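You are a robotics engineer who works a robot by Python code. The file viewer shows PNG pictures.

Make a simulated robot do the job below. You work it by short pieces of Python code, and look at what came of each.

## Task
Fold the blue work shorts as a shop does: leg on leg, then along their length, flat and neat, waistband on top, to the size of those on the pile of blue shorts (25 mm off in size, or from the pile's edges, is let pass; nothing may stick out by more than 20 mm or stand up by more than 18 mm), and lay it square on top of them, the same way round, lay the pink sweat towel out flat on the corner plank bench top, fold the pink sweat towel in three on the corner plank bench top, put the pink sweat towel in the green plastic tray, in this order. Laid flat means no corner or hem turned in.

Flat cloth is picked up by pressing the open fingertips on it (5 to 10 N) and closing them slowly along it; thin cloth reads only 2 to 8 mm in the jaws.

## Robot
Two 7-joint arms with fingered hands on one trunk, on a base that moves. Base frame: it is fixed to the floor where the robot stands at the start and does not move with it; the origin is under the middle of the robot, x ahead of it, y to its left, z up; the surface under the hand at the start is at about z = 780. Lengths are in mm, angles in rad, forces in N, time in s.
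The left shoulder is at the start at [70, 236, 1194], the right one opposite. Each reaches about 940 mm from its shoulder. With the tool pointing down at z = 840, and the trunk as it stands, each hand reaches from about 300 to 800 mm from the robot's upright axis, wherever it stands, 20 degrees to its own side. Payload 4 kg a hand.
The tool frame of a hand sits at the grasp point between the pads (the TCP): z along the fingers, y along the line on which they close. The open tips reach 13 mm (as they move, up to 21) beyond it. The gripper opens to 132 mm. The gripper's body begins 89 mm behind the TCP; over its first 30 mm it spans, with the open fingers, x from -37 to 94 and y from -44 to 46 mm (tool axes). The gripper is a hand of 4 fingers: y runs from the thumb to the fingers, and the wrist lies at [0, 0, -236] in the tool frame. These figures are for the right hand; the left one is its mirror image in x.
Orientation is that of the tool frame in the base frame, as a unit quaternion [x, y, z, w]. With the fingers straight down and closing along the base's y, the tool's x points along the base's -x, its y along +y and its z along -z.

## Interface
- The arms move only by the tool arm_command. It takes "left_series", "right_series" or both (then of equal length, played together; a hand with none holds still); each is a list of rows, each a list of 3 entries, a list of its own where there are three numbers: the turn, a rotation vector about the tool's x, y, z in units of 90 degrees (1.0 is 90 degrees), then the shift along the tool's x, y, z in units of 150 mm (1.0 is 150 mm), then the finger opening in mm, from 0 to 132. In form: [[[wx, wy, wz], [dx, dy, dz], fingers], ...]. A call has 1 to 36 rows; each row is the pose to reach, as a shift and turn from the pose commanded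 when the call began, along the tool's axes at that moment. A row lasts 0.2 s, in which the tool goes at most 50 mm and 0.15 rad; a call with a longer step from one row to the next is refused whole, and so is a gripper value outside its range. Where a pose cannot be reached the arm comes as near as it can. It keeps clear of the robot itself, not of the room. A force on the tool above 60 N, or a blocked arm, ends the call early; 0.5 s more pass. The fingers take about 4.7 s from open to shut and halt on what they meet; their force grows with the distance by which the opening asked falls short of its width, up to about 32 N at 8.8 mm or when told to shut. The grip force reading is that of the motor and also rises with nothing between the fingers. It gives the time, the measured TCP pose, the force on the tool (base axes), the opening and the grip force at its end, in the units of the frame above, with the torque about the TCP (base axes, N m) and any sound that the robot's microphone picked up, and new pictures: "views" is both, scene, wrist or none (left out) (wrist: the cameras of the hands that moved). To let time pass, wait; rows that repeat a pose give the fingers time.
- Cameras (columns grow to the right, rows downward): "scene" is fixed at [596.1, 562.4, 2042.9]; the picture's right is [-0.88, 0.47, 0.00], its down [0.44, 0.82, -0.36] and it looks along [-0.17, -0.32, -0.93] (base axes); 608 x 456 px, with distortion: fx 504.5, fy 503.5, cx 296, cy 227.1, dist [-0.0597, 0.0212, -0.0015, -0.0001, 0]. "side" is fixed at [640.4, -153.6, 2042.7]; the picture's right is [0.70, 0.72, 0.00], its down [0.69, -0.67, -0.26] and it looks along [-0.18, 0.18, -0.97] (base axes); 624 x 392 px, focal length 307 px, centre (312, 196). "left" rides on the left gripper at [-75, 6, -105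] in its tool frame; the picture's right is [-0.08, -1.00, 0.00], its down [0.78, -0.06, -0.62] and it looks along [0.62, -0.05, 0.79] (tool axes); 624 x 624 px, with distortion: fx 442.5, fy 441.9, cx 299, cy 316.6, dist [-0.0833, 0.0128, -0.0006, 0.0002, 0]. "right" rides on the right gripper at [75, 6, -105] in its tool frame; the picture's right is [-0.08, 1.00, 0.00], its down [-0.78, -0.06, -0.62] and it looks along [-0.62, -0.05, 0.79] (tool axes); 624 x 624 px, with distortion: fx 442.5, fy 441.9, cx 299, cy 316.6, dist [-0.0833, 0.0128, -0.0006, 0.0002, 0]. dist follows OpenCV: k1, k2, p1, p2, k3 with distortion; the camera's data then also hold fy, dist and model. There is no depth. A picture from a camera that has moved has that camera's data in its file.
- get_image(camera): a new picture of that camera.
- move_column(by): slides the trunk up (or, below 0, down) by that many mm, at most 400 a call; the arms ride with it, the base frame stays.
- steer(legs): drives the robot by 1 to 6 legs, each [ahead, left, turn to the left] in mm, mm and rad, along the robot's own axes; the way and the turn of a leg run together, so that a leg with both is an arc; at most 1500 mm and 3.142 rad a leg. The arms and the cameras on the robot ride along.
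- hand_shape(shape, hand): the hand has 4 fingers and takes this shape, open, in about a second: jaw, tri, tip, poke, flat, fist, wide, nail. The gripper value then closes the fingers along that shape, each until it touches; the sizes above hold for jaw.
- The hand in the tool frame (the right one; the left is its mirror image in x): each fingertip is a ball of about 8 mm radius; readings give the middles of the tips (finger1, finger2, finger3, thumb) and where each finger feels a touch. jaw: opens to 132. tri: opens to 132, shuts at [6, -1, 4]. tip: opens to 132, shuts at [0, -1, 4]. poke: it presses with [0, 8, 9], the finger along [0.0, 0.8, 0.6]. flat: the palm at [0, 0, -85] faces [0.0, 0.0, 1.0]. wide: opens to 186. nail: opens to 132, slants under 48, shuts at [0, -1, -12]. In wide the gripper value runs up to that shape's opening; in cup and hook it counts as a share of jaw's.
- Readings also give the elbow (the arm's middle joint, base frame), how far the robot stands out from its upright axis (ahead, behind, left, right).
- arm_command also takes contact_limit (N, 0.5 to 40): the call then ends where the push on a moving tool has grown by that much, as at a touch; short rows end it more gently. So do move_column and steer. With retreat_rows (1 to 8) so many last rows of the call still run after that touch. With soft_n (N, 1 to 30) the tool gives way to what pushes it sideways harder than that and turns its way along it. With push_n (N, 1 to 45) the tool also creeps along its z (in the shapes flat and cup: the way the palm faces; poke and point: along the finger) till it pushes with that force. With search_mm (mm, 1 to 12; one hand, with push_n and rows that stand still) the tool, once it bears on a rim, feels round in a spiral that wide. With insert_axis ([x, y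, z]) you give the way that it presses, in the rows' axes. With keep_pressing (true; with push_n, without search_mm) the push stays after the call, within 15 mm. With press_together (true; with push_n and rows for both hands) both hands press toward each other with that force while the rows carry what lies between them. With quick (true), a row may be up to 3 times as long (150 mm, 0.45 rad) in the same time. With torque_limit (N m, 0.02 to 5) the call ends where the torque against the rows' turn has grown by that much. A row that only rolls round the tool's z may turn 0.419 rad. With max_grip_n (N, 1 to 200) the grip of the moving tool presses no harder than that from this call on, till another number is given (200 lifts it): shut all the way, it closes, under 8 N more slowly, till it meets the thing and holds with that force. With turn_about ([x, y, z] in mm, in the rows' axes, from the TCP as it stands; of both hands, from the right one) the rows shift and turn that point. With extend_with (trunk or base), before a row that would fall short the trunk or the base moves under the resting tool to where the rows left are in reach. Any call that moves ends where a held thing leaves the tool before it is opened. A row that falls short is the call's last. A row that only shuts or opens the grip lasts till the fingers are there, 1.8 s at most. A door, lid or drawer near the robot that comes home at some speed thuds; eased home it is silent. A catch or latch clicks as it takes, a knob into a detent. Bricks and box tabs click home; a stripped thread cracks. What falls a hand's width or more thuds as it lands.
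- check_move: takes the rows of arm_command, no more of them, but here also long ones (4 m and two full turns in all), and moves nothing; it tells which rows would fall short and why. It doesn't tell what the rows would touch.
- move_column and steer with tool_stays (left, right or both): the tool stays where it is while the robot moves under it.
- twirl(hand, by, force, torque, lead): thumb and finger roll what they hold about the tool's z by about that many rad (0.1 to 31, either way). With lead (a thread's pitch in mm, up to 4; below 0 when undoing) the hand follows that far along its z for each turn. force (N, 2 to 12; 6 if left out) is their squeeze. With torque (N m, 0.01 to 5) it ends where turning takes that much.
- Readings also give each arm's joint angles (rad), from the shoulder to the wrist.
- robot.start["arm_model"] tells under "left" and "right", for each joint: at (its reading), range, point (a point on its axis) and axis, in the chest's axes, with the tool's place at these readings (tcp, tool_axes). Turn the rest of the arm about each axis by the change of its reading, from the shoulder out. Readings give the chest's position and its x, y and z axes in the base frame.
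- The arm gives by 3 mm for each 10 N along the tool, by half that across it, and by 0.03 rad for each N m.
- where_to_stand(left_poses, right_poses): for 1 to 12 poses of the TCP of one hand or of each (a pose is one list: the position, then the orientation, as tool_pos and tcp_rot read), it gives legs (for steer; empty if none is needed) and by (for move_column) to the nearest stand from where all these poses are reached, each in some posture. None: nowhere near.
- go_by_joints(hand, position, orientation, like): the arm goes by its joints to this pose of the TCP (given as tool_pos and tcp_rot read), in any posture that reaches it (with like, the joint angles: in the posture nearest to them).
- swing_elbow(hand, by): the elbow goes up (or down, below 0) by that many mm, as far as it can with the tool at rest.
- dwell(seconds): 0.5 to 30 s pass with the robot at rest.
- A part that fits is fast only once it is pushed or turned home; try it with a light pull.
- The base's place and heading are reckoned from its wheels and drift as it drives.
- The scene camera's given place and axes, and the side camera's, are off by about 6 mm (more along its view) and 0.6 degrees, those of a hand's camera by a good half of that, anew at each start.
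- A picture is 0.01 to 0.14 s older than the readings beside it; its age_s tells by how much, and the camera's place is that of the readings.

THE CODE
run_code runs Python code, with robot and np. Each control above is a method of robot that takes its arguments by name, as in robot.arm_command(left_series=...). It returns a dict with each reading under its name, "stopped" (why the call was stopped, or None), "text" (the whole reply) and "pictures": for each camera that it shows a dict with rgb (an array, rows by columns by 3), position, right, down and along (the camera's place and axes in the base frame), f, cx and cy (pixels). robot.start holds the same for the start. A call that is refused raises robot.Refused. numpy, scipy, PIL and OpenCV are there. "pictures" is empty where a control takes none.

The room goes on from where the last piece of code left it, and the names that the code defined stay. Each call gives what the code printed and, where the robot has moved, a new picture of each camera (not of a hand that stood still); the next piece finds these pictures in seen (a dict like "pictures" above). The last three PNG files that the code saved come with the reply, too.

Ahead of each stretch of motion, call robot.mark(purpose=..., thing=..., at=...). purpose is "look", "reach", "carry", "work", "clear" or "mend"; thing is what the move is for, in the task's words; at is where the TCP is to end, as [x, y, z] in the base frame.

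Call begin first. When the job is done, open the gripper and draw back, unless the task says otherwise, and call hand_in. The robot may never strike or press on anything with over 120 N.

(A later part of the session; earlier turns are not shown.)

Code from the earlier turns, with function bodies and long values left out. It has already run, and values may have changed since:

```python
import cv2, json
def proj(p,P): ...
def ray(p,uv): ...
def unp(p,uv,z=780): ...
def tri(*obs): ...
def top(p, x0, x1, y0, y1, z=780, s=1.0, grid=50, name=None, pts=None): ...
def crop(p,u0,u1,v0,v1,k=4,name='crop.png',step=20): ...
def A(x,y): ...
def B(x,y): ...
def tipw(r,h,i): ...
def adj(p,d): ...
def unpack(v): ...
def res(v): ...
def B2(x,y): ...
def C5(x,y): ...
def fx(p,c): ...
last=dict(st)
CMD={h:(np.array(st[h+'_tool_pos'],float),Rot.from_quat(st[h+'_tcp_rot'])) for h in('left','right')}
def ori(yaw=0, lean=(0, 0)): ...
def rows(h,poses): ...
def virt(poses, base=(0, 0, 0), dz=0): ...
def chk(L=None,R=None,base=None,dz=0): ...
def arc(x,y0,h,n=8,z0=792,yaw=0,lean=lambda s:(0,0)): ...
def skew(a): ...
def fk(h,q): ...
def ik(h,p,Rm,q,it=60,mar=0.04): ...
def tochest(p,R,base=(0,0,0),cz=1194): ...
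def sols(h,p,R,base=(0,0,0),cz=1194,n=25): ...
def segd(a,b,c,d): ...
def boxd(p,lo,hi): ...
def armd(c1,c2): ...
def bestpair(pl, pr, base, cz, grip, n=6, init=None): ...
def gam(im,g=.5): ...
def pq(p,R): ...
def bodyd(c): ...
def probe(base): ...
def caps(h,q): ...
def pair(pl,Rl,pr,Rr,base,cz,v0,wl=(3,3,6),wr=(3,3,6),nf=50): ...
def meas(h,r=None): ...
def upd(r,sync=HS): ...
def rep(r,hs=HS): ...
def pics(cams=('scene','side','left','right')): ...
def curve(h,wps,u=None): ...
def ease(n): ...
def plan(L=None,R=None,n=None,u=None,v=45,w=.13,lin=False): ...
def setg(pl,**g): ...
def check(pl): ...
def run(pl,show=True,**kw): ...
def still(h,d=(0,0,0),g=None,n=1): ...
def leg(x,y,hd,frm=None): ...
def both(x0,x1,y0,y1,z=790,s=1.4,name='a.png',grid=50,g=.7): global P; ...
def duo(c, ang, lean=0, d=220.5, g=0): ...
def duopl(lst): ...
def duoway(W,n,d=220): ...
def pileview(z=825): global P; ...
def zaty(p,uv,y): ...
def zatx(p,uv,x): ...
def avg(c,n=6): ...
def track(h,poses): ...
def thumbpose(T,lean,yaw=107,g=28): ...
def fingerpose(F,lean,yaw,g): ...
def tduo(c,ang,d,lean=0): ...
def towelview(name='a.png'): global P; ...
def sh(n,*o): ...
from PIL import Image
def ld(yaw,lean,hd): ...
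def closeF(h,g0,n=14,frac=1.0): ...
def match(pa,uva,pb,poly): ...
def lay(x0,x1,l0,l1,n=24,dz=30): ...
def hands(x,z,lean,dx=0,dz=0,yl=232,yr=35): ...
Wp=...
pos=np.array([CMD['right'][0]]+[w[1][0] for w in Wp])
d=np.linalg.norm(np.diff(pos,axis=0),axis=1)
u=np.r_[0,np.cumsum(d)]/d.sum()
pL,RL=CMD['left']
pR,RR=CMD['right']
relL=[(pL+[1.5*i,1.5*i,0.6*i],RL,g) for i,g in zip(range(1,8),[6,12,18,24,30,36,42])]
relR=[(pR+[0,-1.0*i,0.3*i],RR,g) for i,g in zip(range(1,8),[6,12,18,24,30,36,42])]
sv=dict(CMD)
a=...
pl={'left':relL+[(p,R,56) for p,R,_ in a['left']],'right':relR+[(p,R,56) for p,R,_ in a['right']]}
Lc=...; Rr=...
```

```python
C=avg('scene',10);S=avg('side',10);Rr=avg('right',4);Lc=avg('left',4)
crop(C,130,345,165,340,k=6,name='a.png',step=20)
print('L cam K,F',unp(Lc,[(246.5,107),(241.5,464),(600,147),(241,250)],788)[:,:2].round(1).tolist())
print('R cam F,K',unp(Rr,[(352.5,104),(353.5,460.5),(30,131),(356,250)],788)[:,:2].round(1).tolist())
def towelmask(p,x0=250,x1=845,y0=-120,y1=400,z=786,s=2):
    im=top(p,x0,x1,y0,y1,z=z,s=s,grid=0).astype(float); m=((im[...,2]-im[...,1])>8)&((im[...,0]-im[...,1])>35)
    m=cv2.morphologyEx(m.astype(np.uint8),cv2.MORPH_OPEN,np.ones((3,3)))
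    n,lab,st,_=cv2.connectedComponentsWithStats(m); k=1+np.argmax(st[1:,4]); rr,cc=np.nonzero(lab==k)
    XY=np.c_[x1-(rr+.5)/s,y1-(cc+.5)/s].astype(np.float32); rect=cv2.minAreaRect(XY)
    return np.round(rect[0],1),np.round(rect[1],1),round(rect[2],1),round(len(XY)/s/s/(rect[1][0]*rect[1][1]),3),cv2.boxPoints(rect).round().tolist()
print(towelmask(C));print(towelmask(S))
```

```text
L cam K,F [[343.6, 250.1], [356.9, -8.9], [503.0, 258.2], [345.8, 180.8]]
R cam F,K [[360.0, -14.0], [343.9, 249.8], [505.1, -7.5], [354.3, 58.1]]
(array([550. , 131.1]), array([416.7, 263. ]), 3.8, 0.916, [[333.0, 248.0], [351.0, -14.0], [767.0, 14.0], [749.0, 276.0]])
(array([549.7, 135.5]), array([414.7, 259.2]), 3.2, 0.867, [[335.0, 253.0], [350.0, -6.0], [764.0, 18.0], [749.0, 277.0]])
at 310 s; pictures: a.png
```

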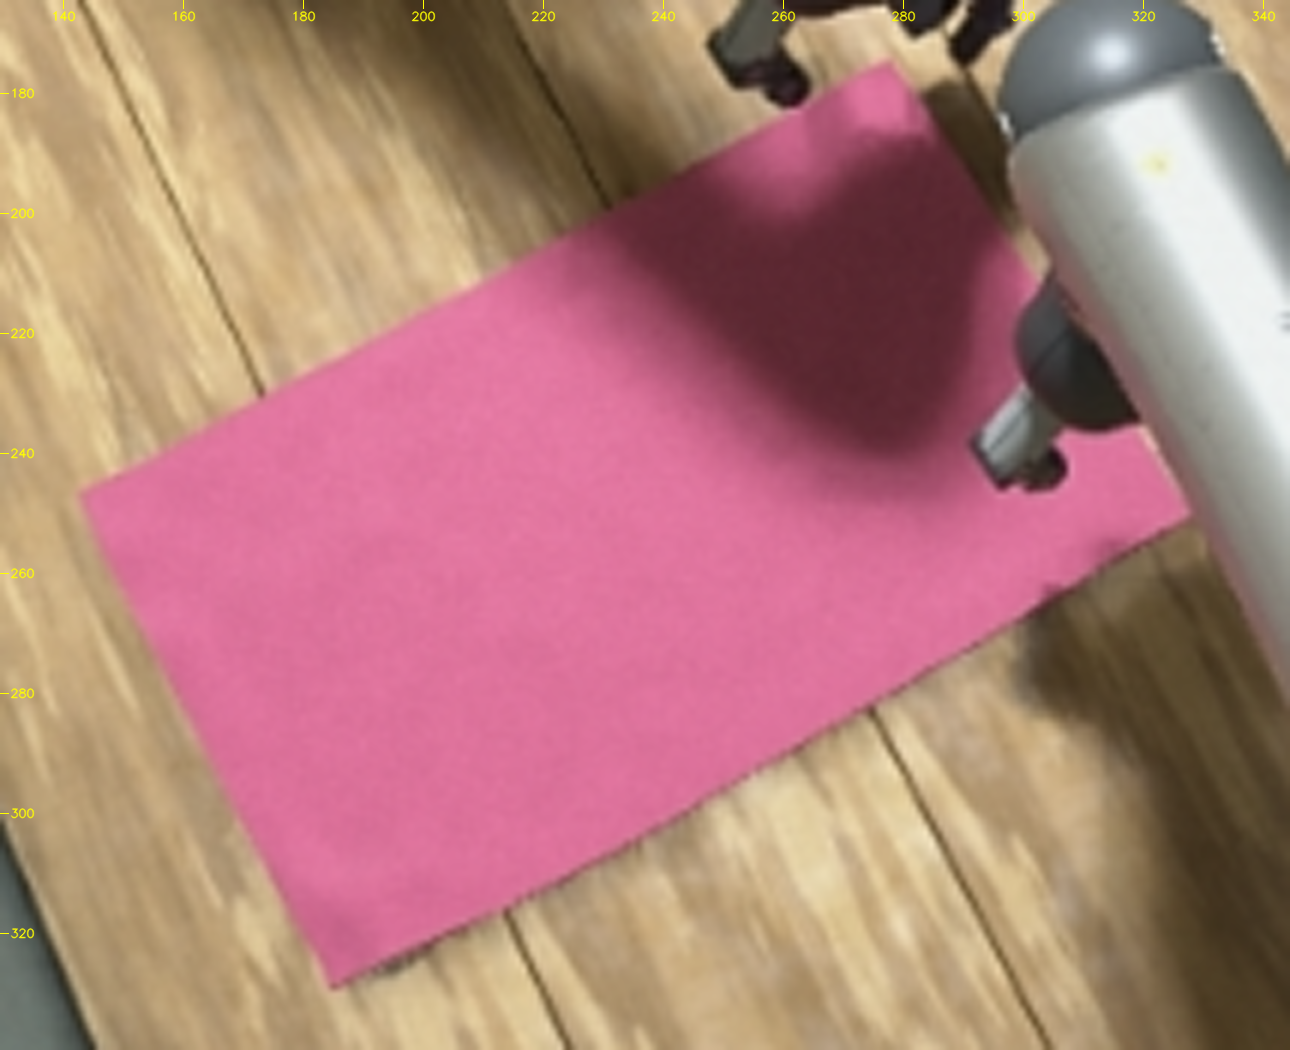

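```python
upd(robot.dwell(seconds=1.0),())
robot.mark(purpose='reach',thing='pink sweat towel',at=[396,18,801])
A=np.radians(3.3); U=np.array([np.cos(A),np.sin(A),0]); V=np.array([-U[1],U[0],0])
K0=np.array([343.6,250.1,0]); F0=np.array([360,-14,0.])
tl=fingerpose(K0+5*U-30*V+[0,0,803],1.5,93.3,50); tr=fingerpose(F0+5*U+30*V+[0,0,801],1.5,93.3,50)
pl=plan(L=[tl],R=[tr],n=8); print(check(pl))
r=run(pl)
print([tipw(last,h,i).round(1) for h in('left','right') for i in (1,3)])
Rr=avg('right',3);Lc=avg('left',3)
Image.fromarray(np.hstack([gam(Lc['rgb'],.9),gam(Rr['rgb'],.9)])).resize((1872,936),Image.LANCZOS).save('r.png')
```

```text
every row is in reach
t 312.7 stopped None base [48.2, 83.3, 0.07] chest z 1270.1
  left [382.0, 221.9, 804.1] z [-0.03  0.   -1.  ] y [-1.   -0.06  0.03] F [-0.1, 0.3, -0.1] w 50.3 gf 0.1 q [1.499, 0.461, -2.054, 2.138, -1.162, -0.298, 0.04]
  right [396.2, 18.3, 805.2] z [-0.02 -0.   -1.  ] y [-1.   -0.06  0.02] F [-0.7, 0.3, -0.2] w 51.0 gf 0.1 q [1.522, 0.391, -2.072, 2.124, -1.136, -0.286, 0.122]
   ! left joints allow a turn about the tool's z of: [3.142, -2.967]
   ! right joints allow a turn about the tool's z of: [2.967, -3.316]
[array([347.7, 219.5, 800.7]), array([416. , 224.1, 799.3]), array([363.2,  16.3, 801. ]), array([430.8,  20.2, 800.6])]
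at 313 s; pictures: scene, right, left, side, r.png
```

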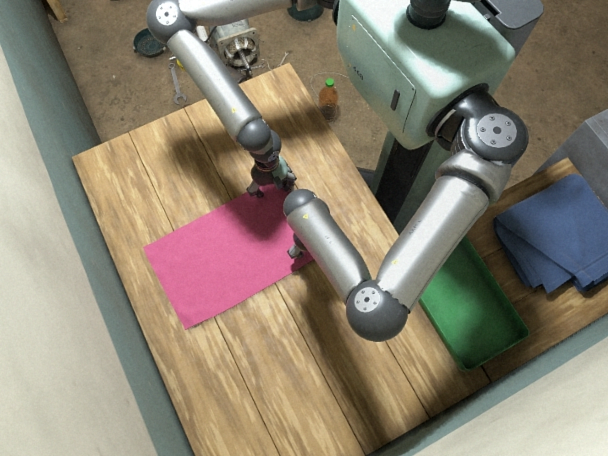

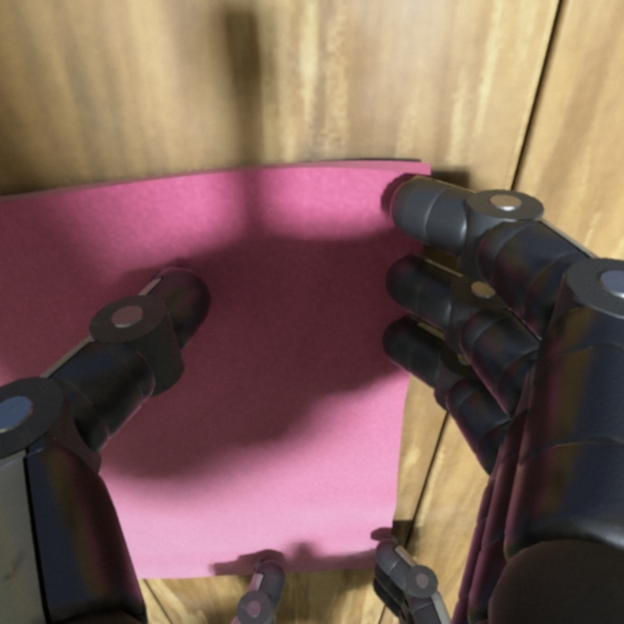

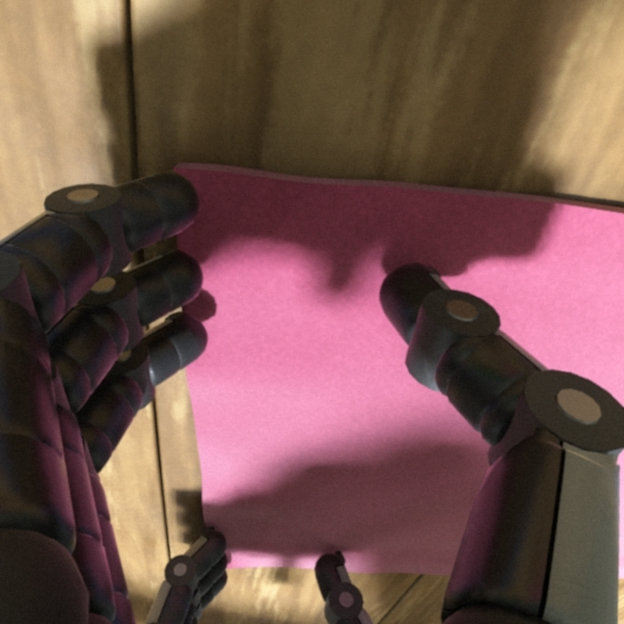

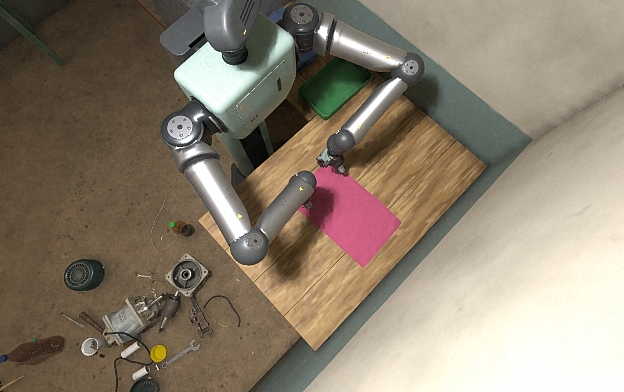

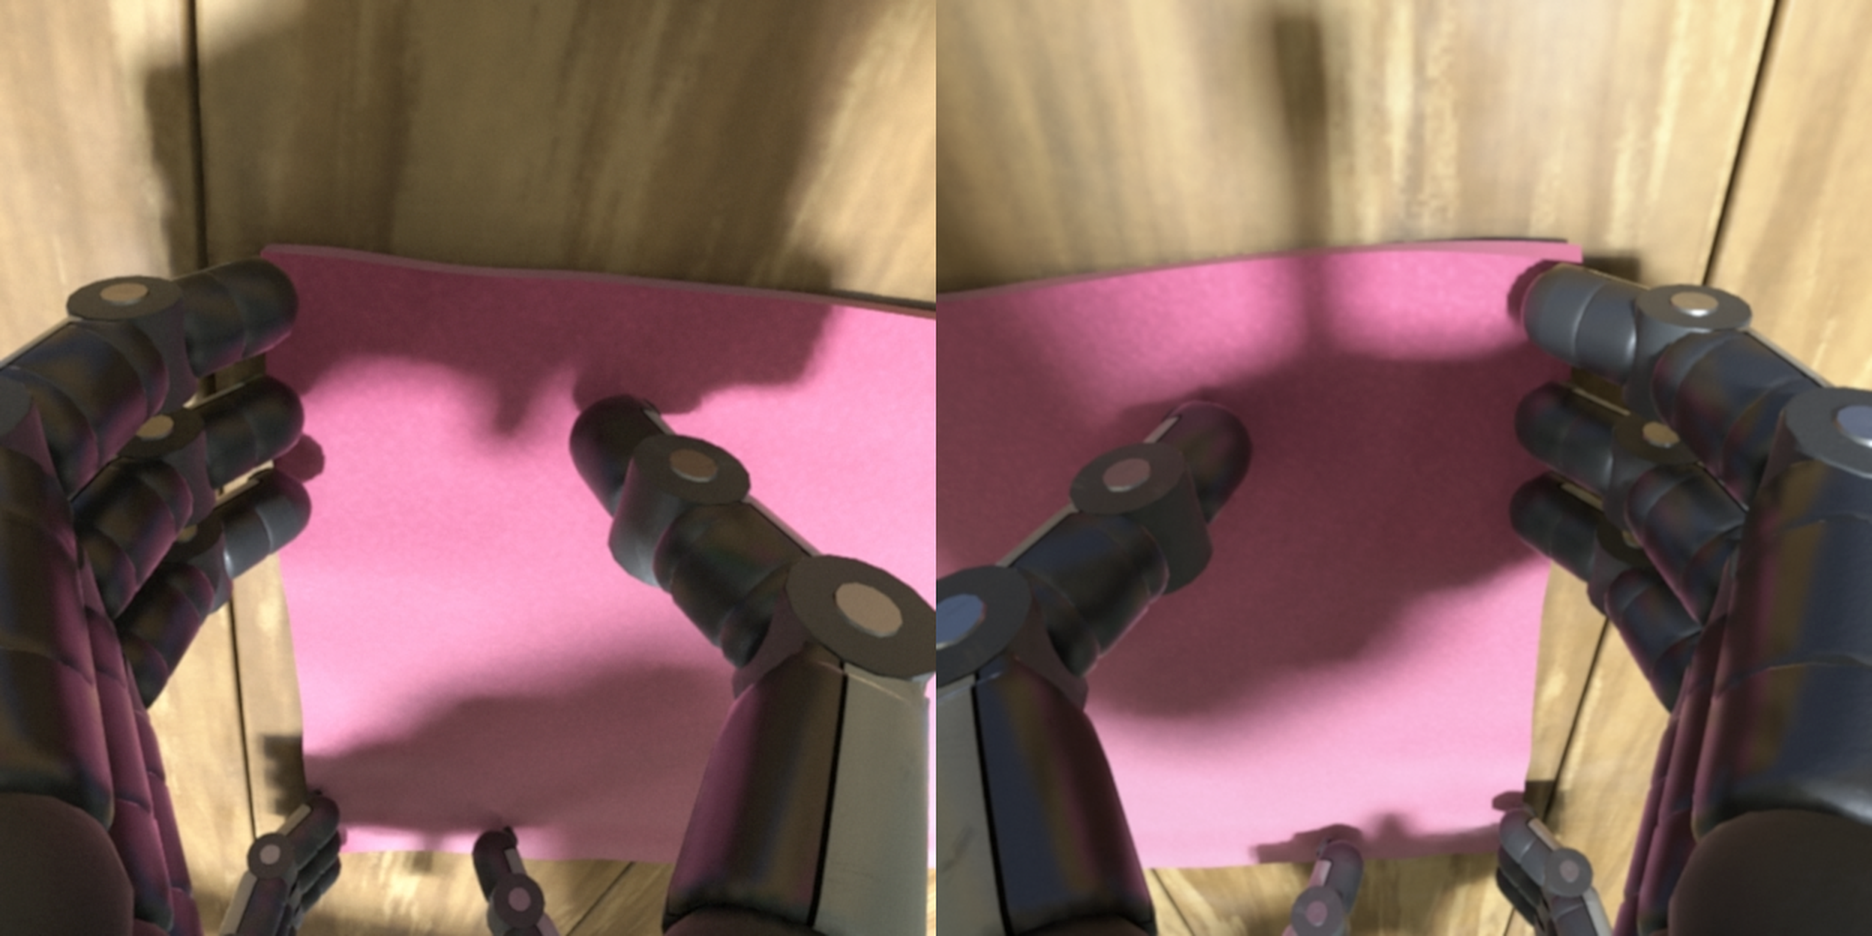

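```python
robot.mark(purpose='work',thing='pink sweat towel',at=[421,20,800])
def pinchrows(h,g0,d0,sgn,npre=5,n=13,post=2,frac=1):
    p,R=CMD[h]; p1=p+np.array(d0,float); y=R.apply([0,1,0]); y[2]=0
    s=[(p1,R,g0)]*npre+[(p1+sgn*frac*y*(g0-g)/2,R,float(g)) for g in np.linspace(g0,0,n+1)[1:]]
    return s+[s[-1]]*post
r=run({'left':pinchrows('left',50,(2,0.5,-1),-1),'right':pinchrows('right',50,(0,0,-2),-1)},push_n=7,max_grip_n=14)
print(last['left_fingertips'],last['right_fingertips'])
Rr=avg('right',3);Lc=avg('left',3)
Image.fromarray(np.hstack([gam(Lc['rgb'],.9),gam(Rr['rgb'],.9)])).resize((1872,936),Image.LANCZOS).save('r.png')
both(250,845,-120,400,z=786,s=1.4)
```

```text
t 316.8 stopped None base [48.2, 83.3, 0.07] chest z 1270.1
  left [407.8, 223.0, 795.8] z [-0.03 -0.   -1.  ] y [-1.   -0.06  0.03] F [-3.0, -0.2, 7.6] w 9.2 gf 14.2 q [1.489, 0.466, -2.047, 2.044, -1.138, -0.262, -0.058]
  right [418.7, 20.8, 797.5] z [-0.03  0.   -1.  ] y [-1.   -0.06  0.03] F [-3.6, 1.2, 7.7] w 13.6 gf 13.8 q [1.513, 0.396, -2.068, 2.04, -1.117, -0.251, 0.037]
   ! left_mean force: [-2.72, -0.15, 7.97]
   ! right_mean force: [-3.57, 1.09, 7.61]
   ! left joints allow a turn about the tool's z of: [3.142, -3.142]
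   ! right joints allow a turn about the tool's z of: [2.967, -3.142]
[[-23.9, 7.6, 3.2], [-0.3, 15.1, 5.2], [22.9, 8.8, 4.7], [0.2, -6.0, 0.0]] [[23.1, 11.0, 3.8], [-0.2, 15.2, 4.1], [-23.1, 10.6, 2.7], [-0.3, -8.0, -0.7]]
at 317 s; pictures: scene, right, left, side, r.png, a.png
```

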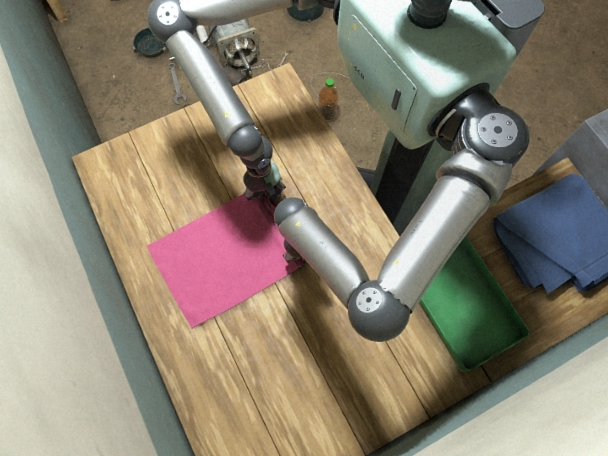

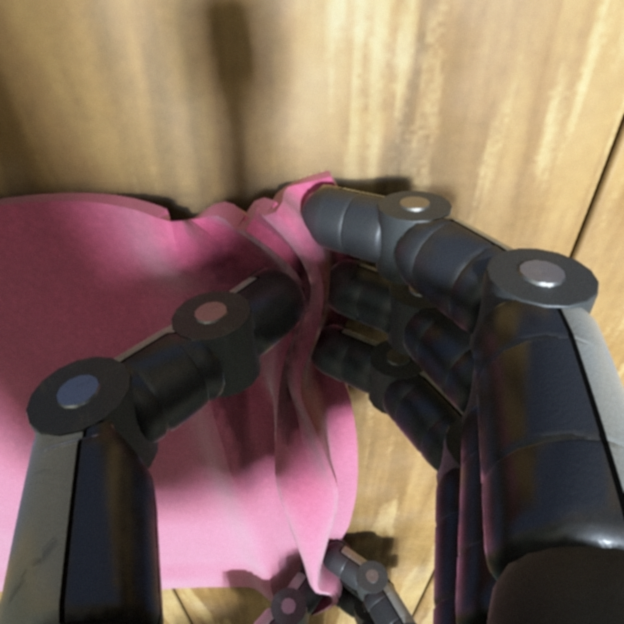

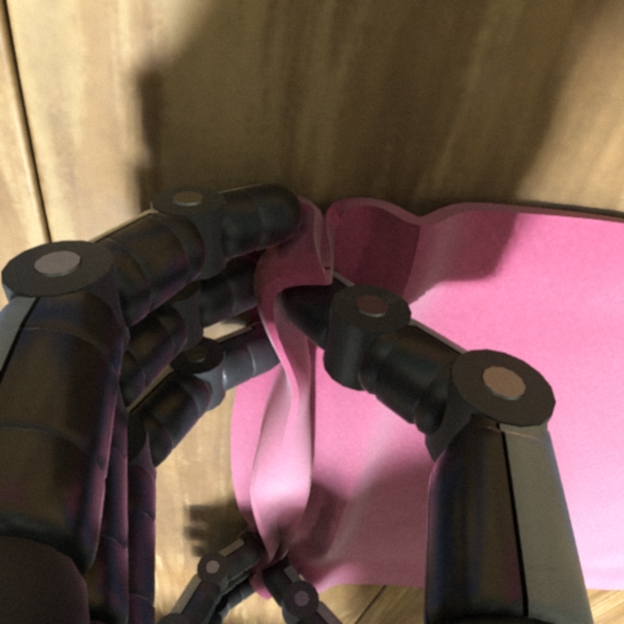

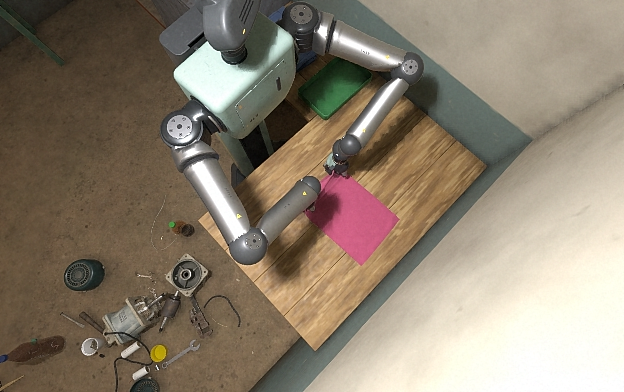

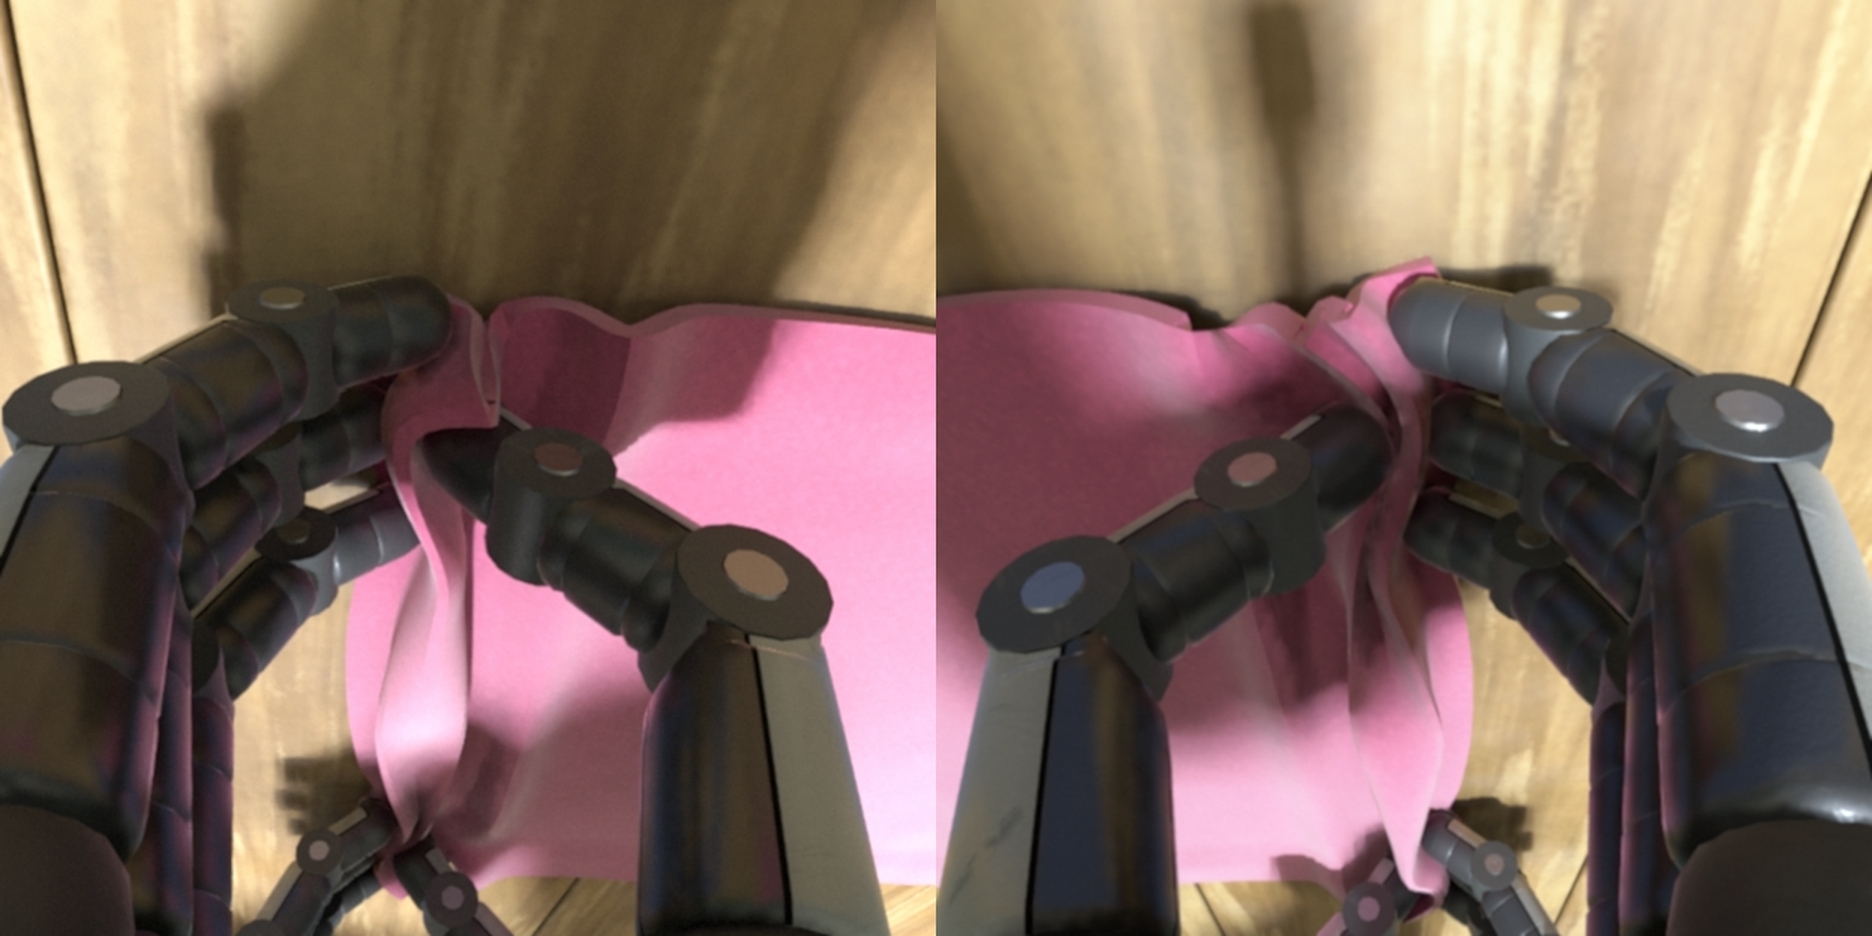

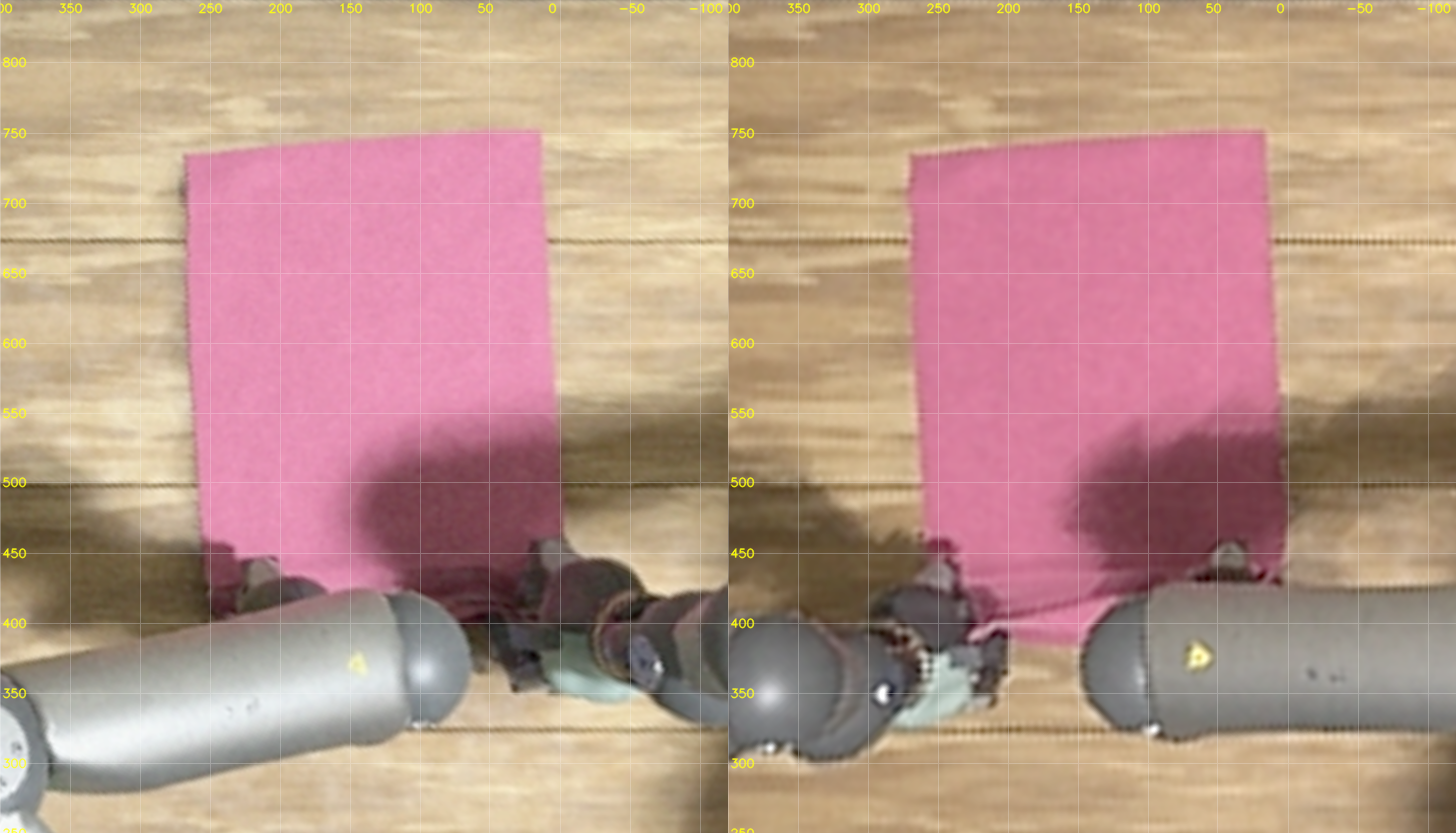

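```python
robot.mark(purpose='work',thing='pink sweat towel',at=[534,27,816])
def o2(lean,yaw=93.3): return ori(yaw,(lean*U[0],lean*U[1]))
def arc(h,W,g=0):
    p=CMD[h][0]; return [(np.r_[(p+U*d)[:2],z],o2(l),g) for d,z,l in W]
W=[(10,832,0),(42,862,-5),(85,852,-14),(115,816,-20)]
pl=plan(L=arc('left',W),R=arc('right',W),n=16); print(check(pl))
r=run(pl)
Rr=avg('right',3);Lc=avg('left',3)
Image.fromarray(np.hstack([gam(Lc['rgb'],.9),gam(Rr['rgb'],.9)])).resize((1872,936),Image.LANCZOS).save('r.png')
both(350,800,-80,340,z=790,s=2)
```

```text
every row is in reach
t 320.6 stopped None base [48.2, 83.3, 0.07] chest z 1270.3
  left [523.7, 229.8, 814.4] z [-0.34 -0.02 -0.94] y [-0.94 -0.06  0.34] F [0.7, -2.2, 1.6] w 5.1 gf 14.0 q [1.522, 0.262, -2.025, 1.326, -1.278, 0.361, -0.529]
  right [535.5, 26.8, 814.1] z [-0.34 -0.02 -0.94] y [-0.94 -0.06  0.34] F [-1.3, 2.7, 0.5] w 6.1 gf 14.2 q [1.536, 0.229, -2.051, 1.328, -1.241, 0.389, -0.466]
   ! left joints allow a turn about the tool's z of: [2.793, -3.491]
   ! right joints allow a turn about the tool's z of: [3.491, -2.793]
at 321 s; pictures: scene, right, left, side, r.png, a.png
```

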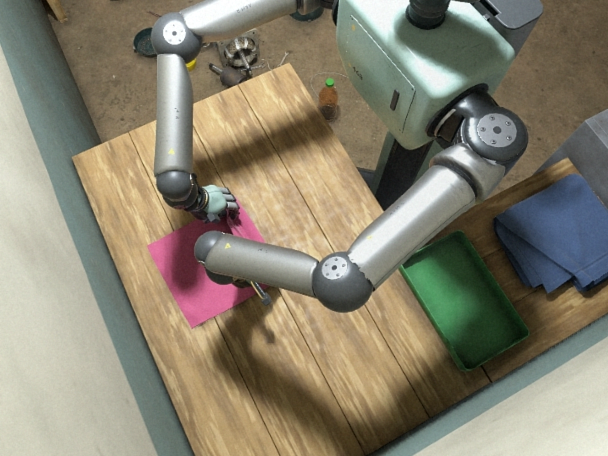

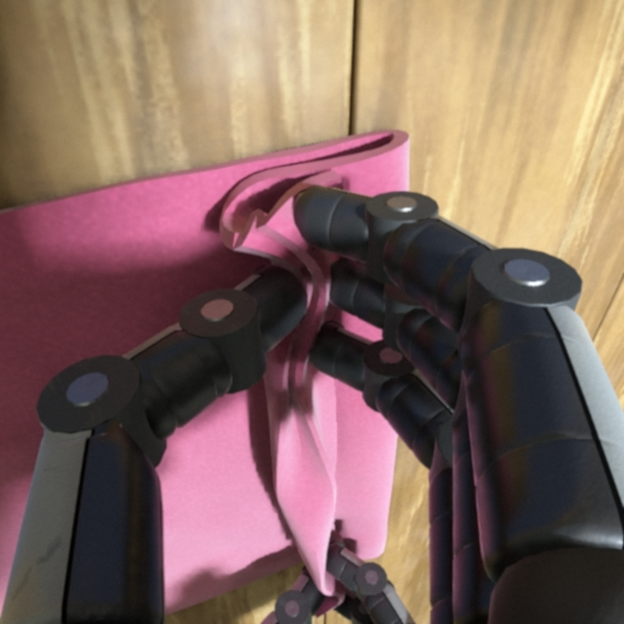

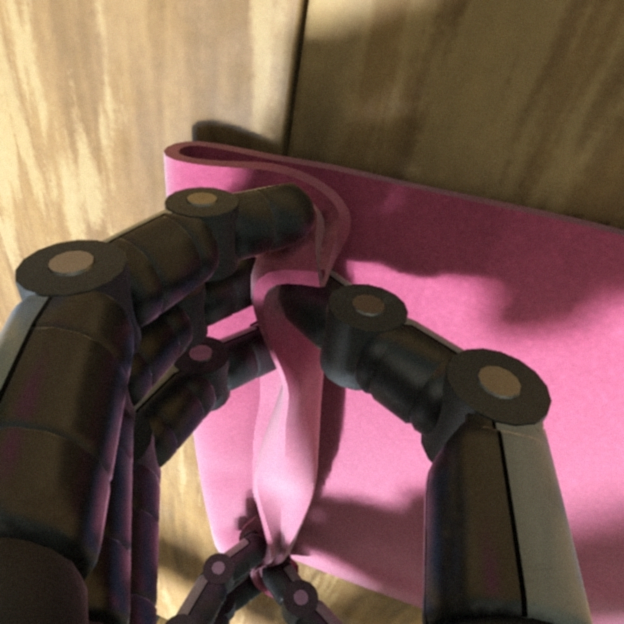

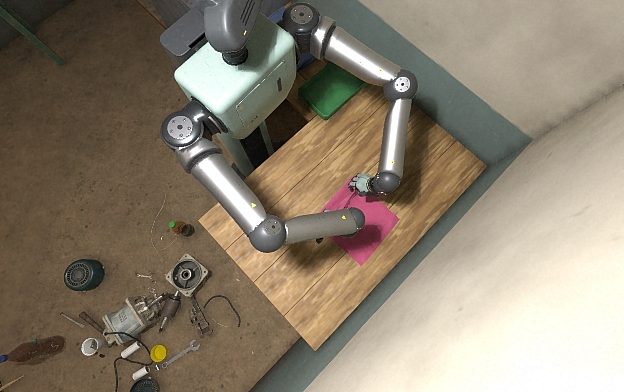

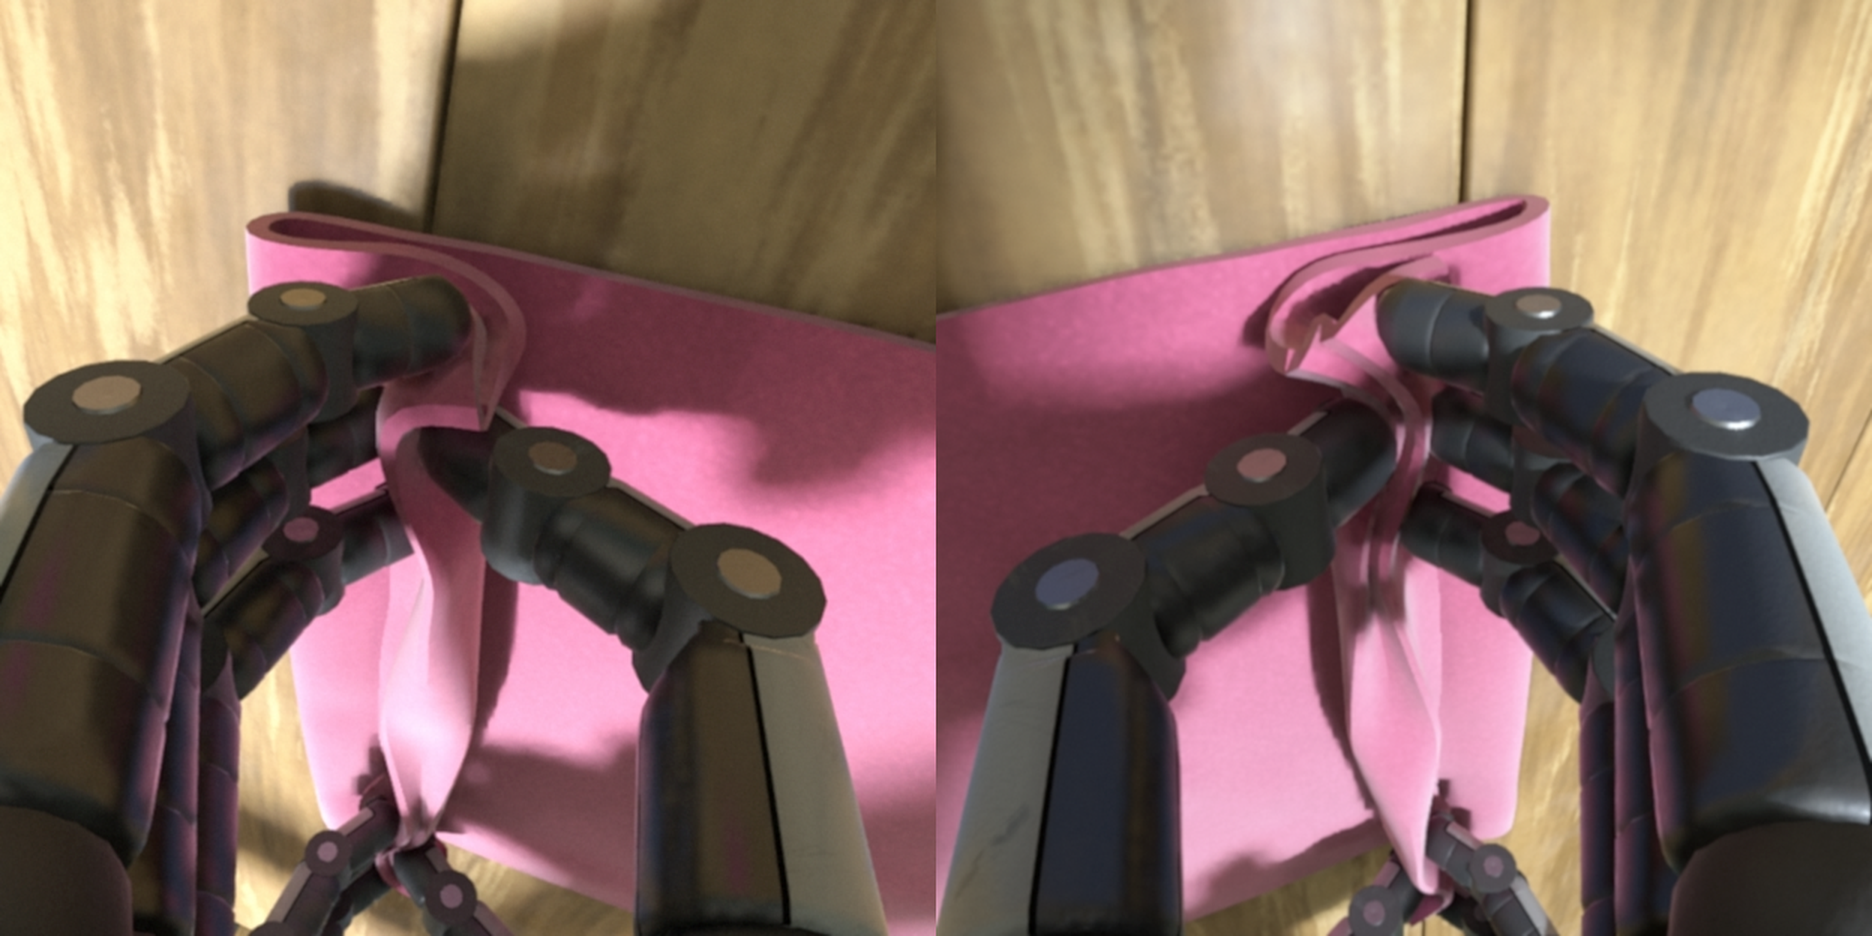

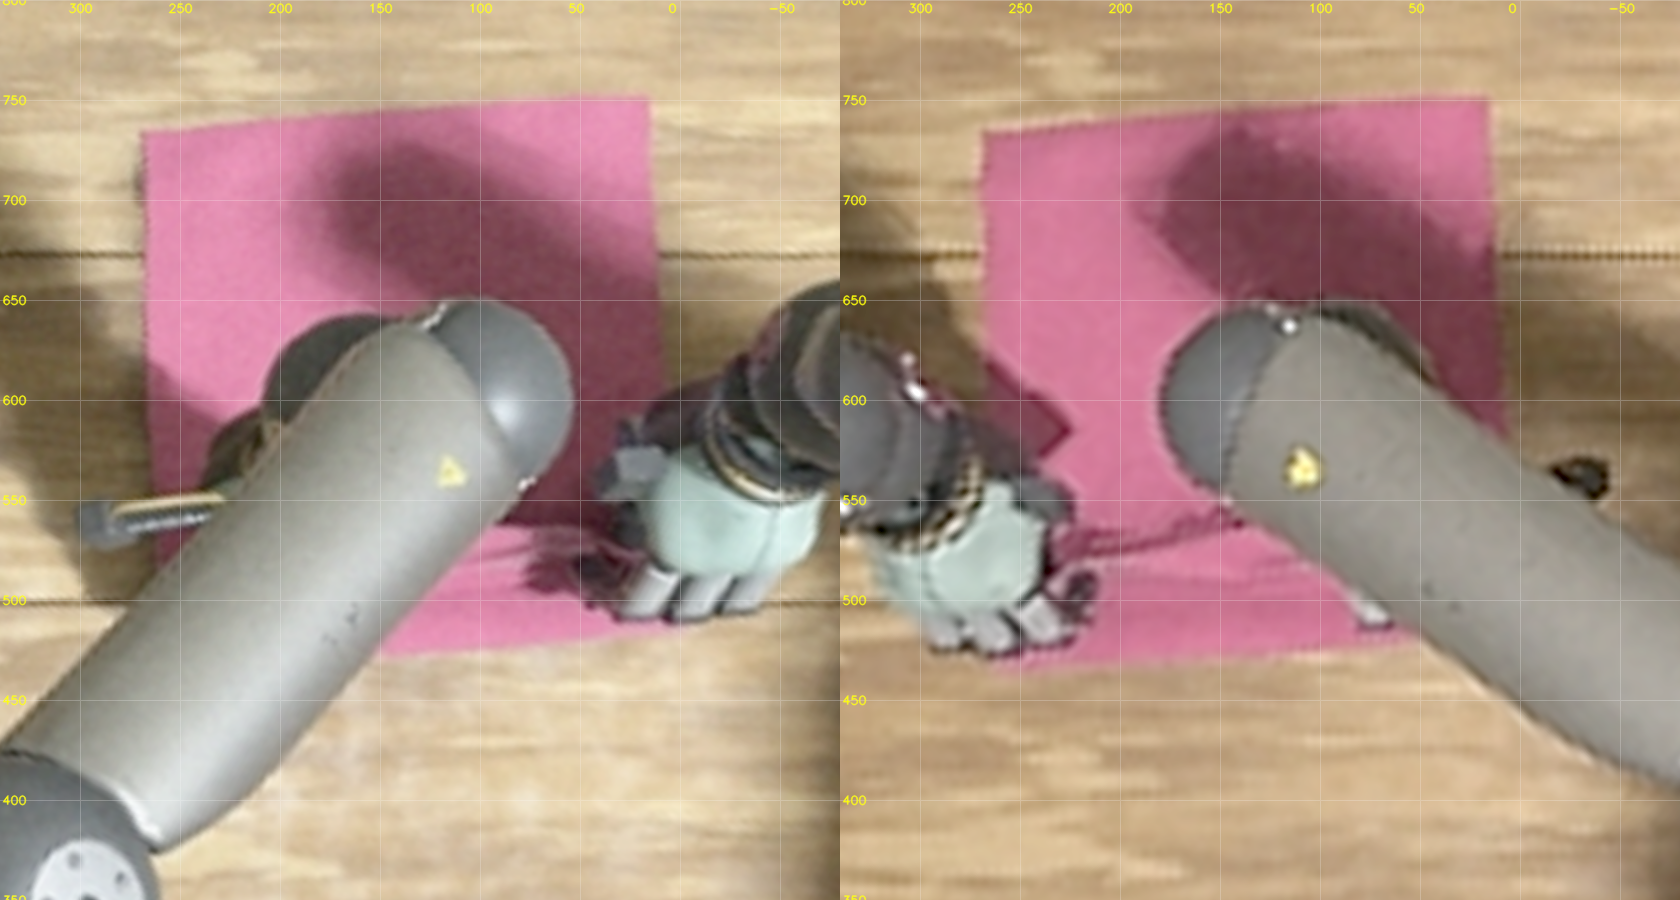

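```python
robot.mark(purpose='clear',thing='pink sweat towel',at=[522,26,850])
def seq(h,W):
    p=CMD[h][0]; return [(np.r_[(p+U*d)[:2],z],o2(l),g) for d,z,l,g in W]
W=[(-4,817,-20,0),(-10,818,-20,0),(-15,818,-20,0),(-16,818,-19,8),(-16,819,-18,16),(-16,820,-17,24),(-16,822,-16,32),(-16,825,-15,40),(-16,829,-13,50),(-16,834,-11,50),(-15,841,-9,50),(-13,848,-7,50),(-12,852,-6,50)]
r=run({'left':seq('left',W),'right':seq('right',W)})
Rr=avg('right',3);Lc=avg('left',3)
Image.fromarray(np.hstack([gam(Lc['rgb'],.9),gam(Rr['rgb'],.9)])).resize((1872,936),Image.LANCZOS).save('r.png')
both(350,800,-80,340,z=790,s=2)
```

```text
t 323.9 stopped None base [48.2, 83.3, 0.07] chest z 1270.6
  left [511.2, 230.3, 850.2] z [-0.1  -0.01 -0.99] y [-0.99 -0.06  0.1 ] F [0.2, 0.5, -0.3] w 49.3 gf 0.1 q [1.611, 0.428, -1.969, 1.742, -1.213, 0.066, -0.279]
  right [523.2, 26.3, 849.7] z [-0.11 -0.01 -0.99] y [-0.99 -0.05  0.11] F [-0.8, 0.5, -0.3] w 48.3 gf 0.0 q [1.63, 0.37, -2.0, 1.724, -1.183, 0.098, -0.211]
   ! left joints allow a turn about the tool's z of: [2.967, -3.316]
   ! right joints allow a turn about the tool's z of: [3.316, -2.967]
at 324 s; pictures: scene, right, left, side, r.png, a.png
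```

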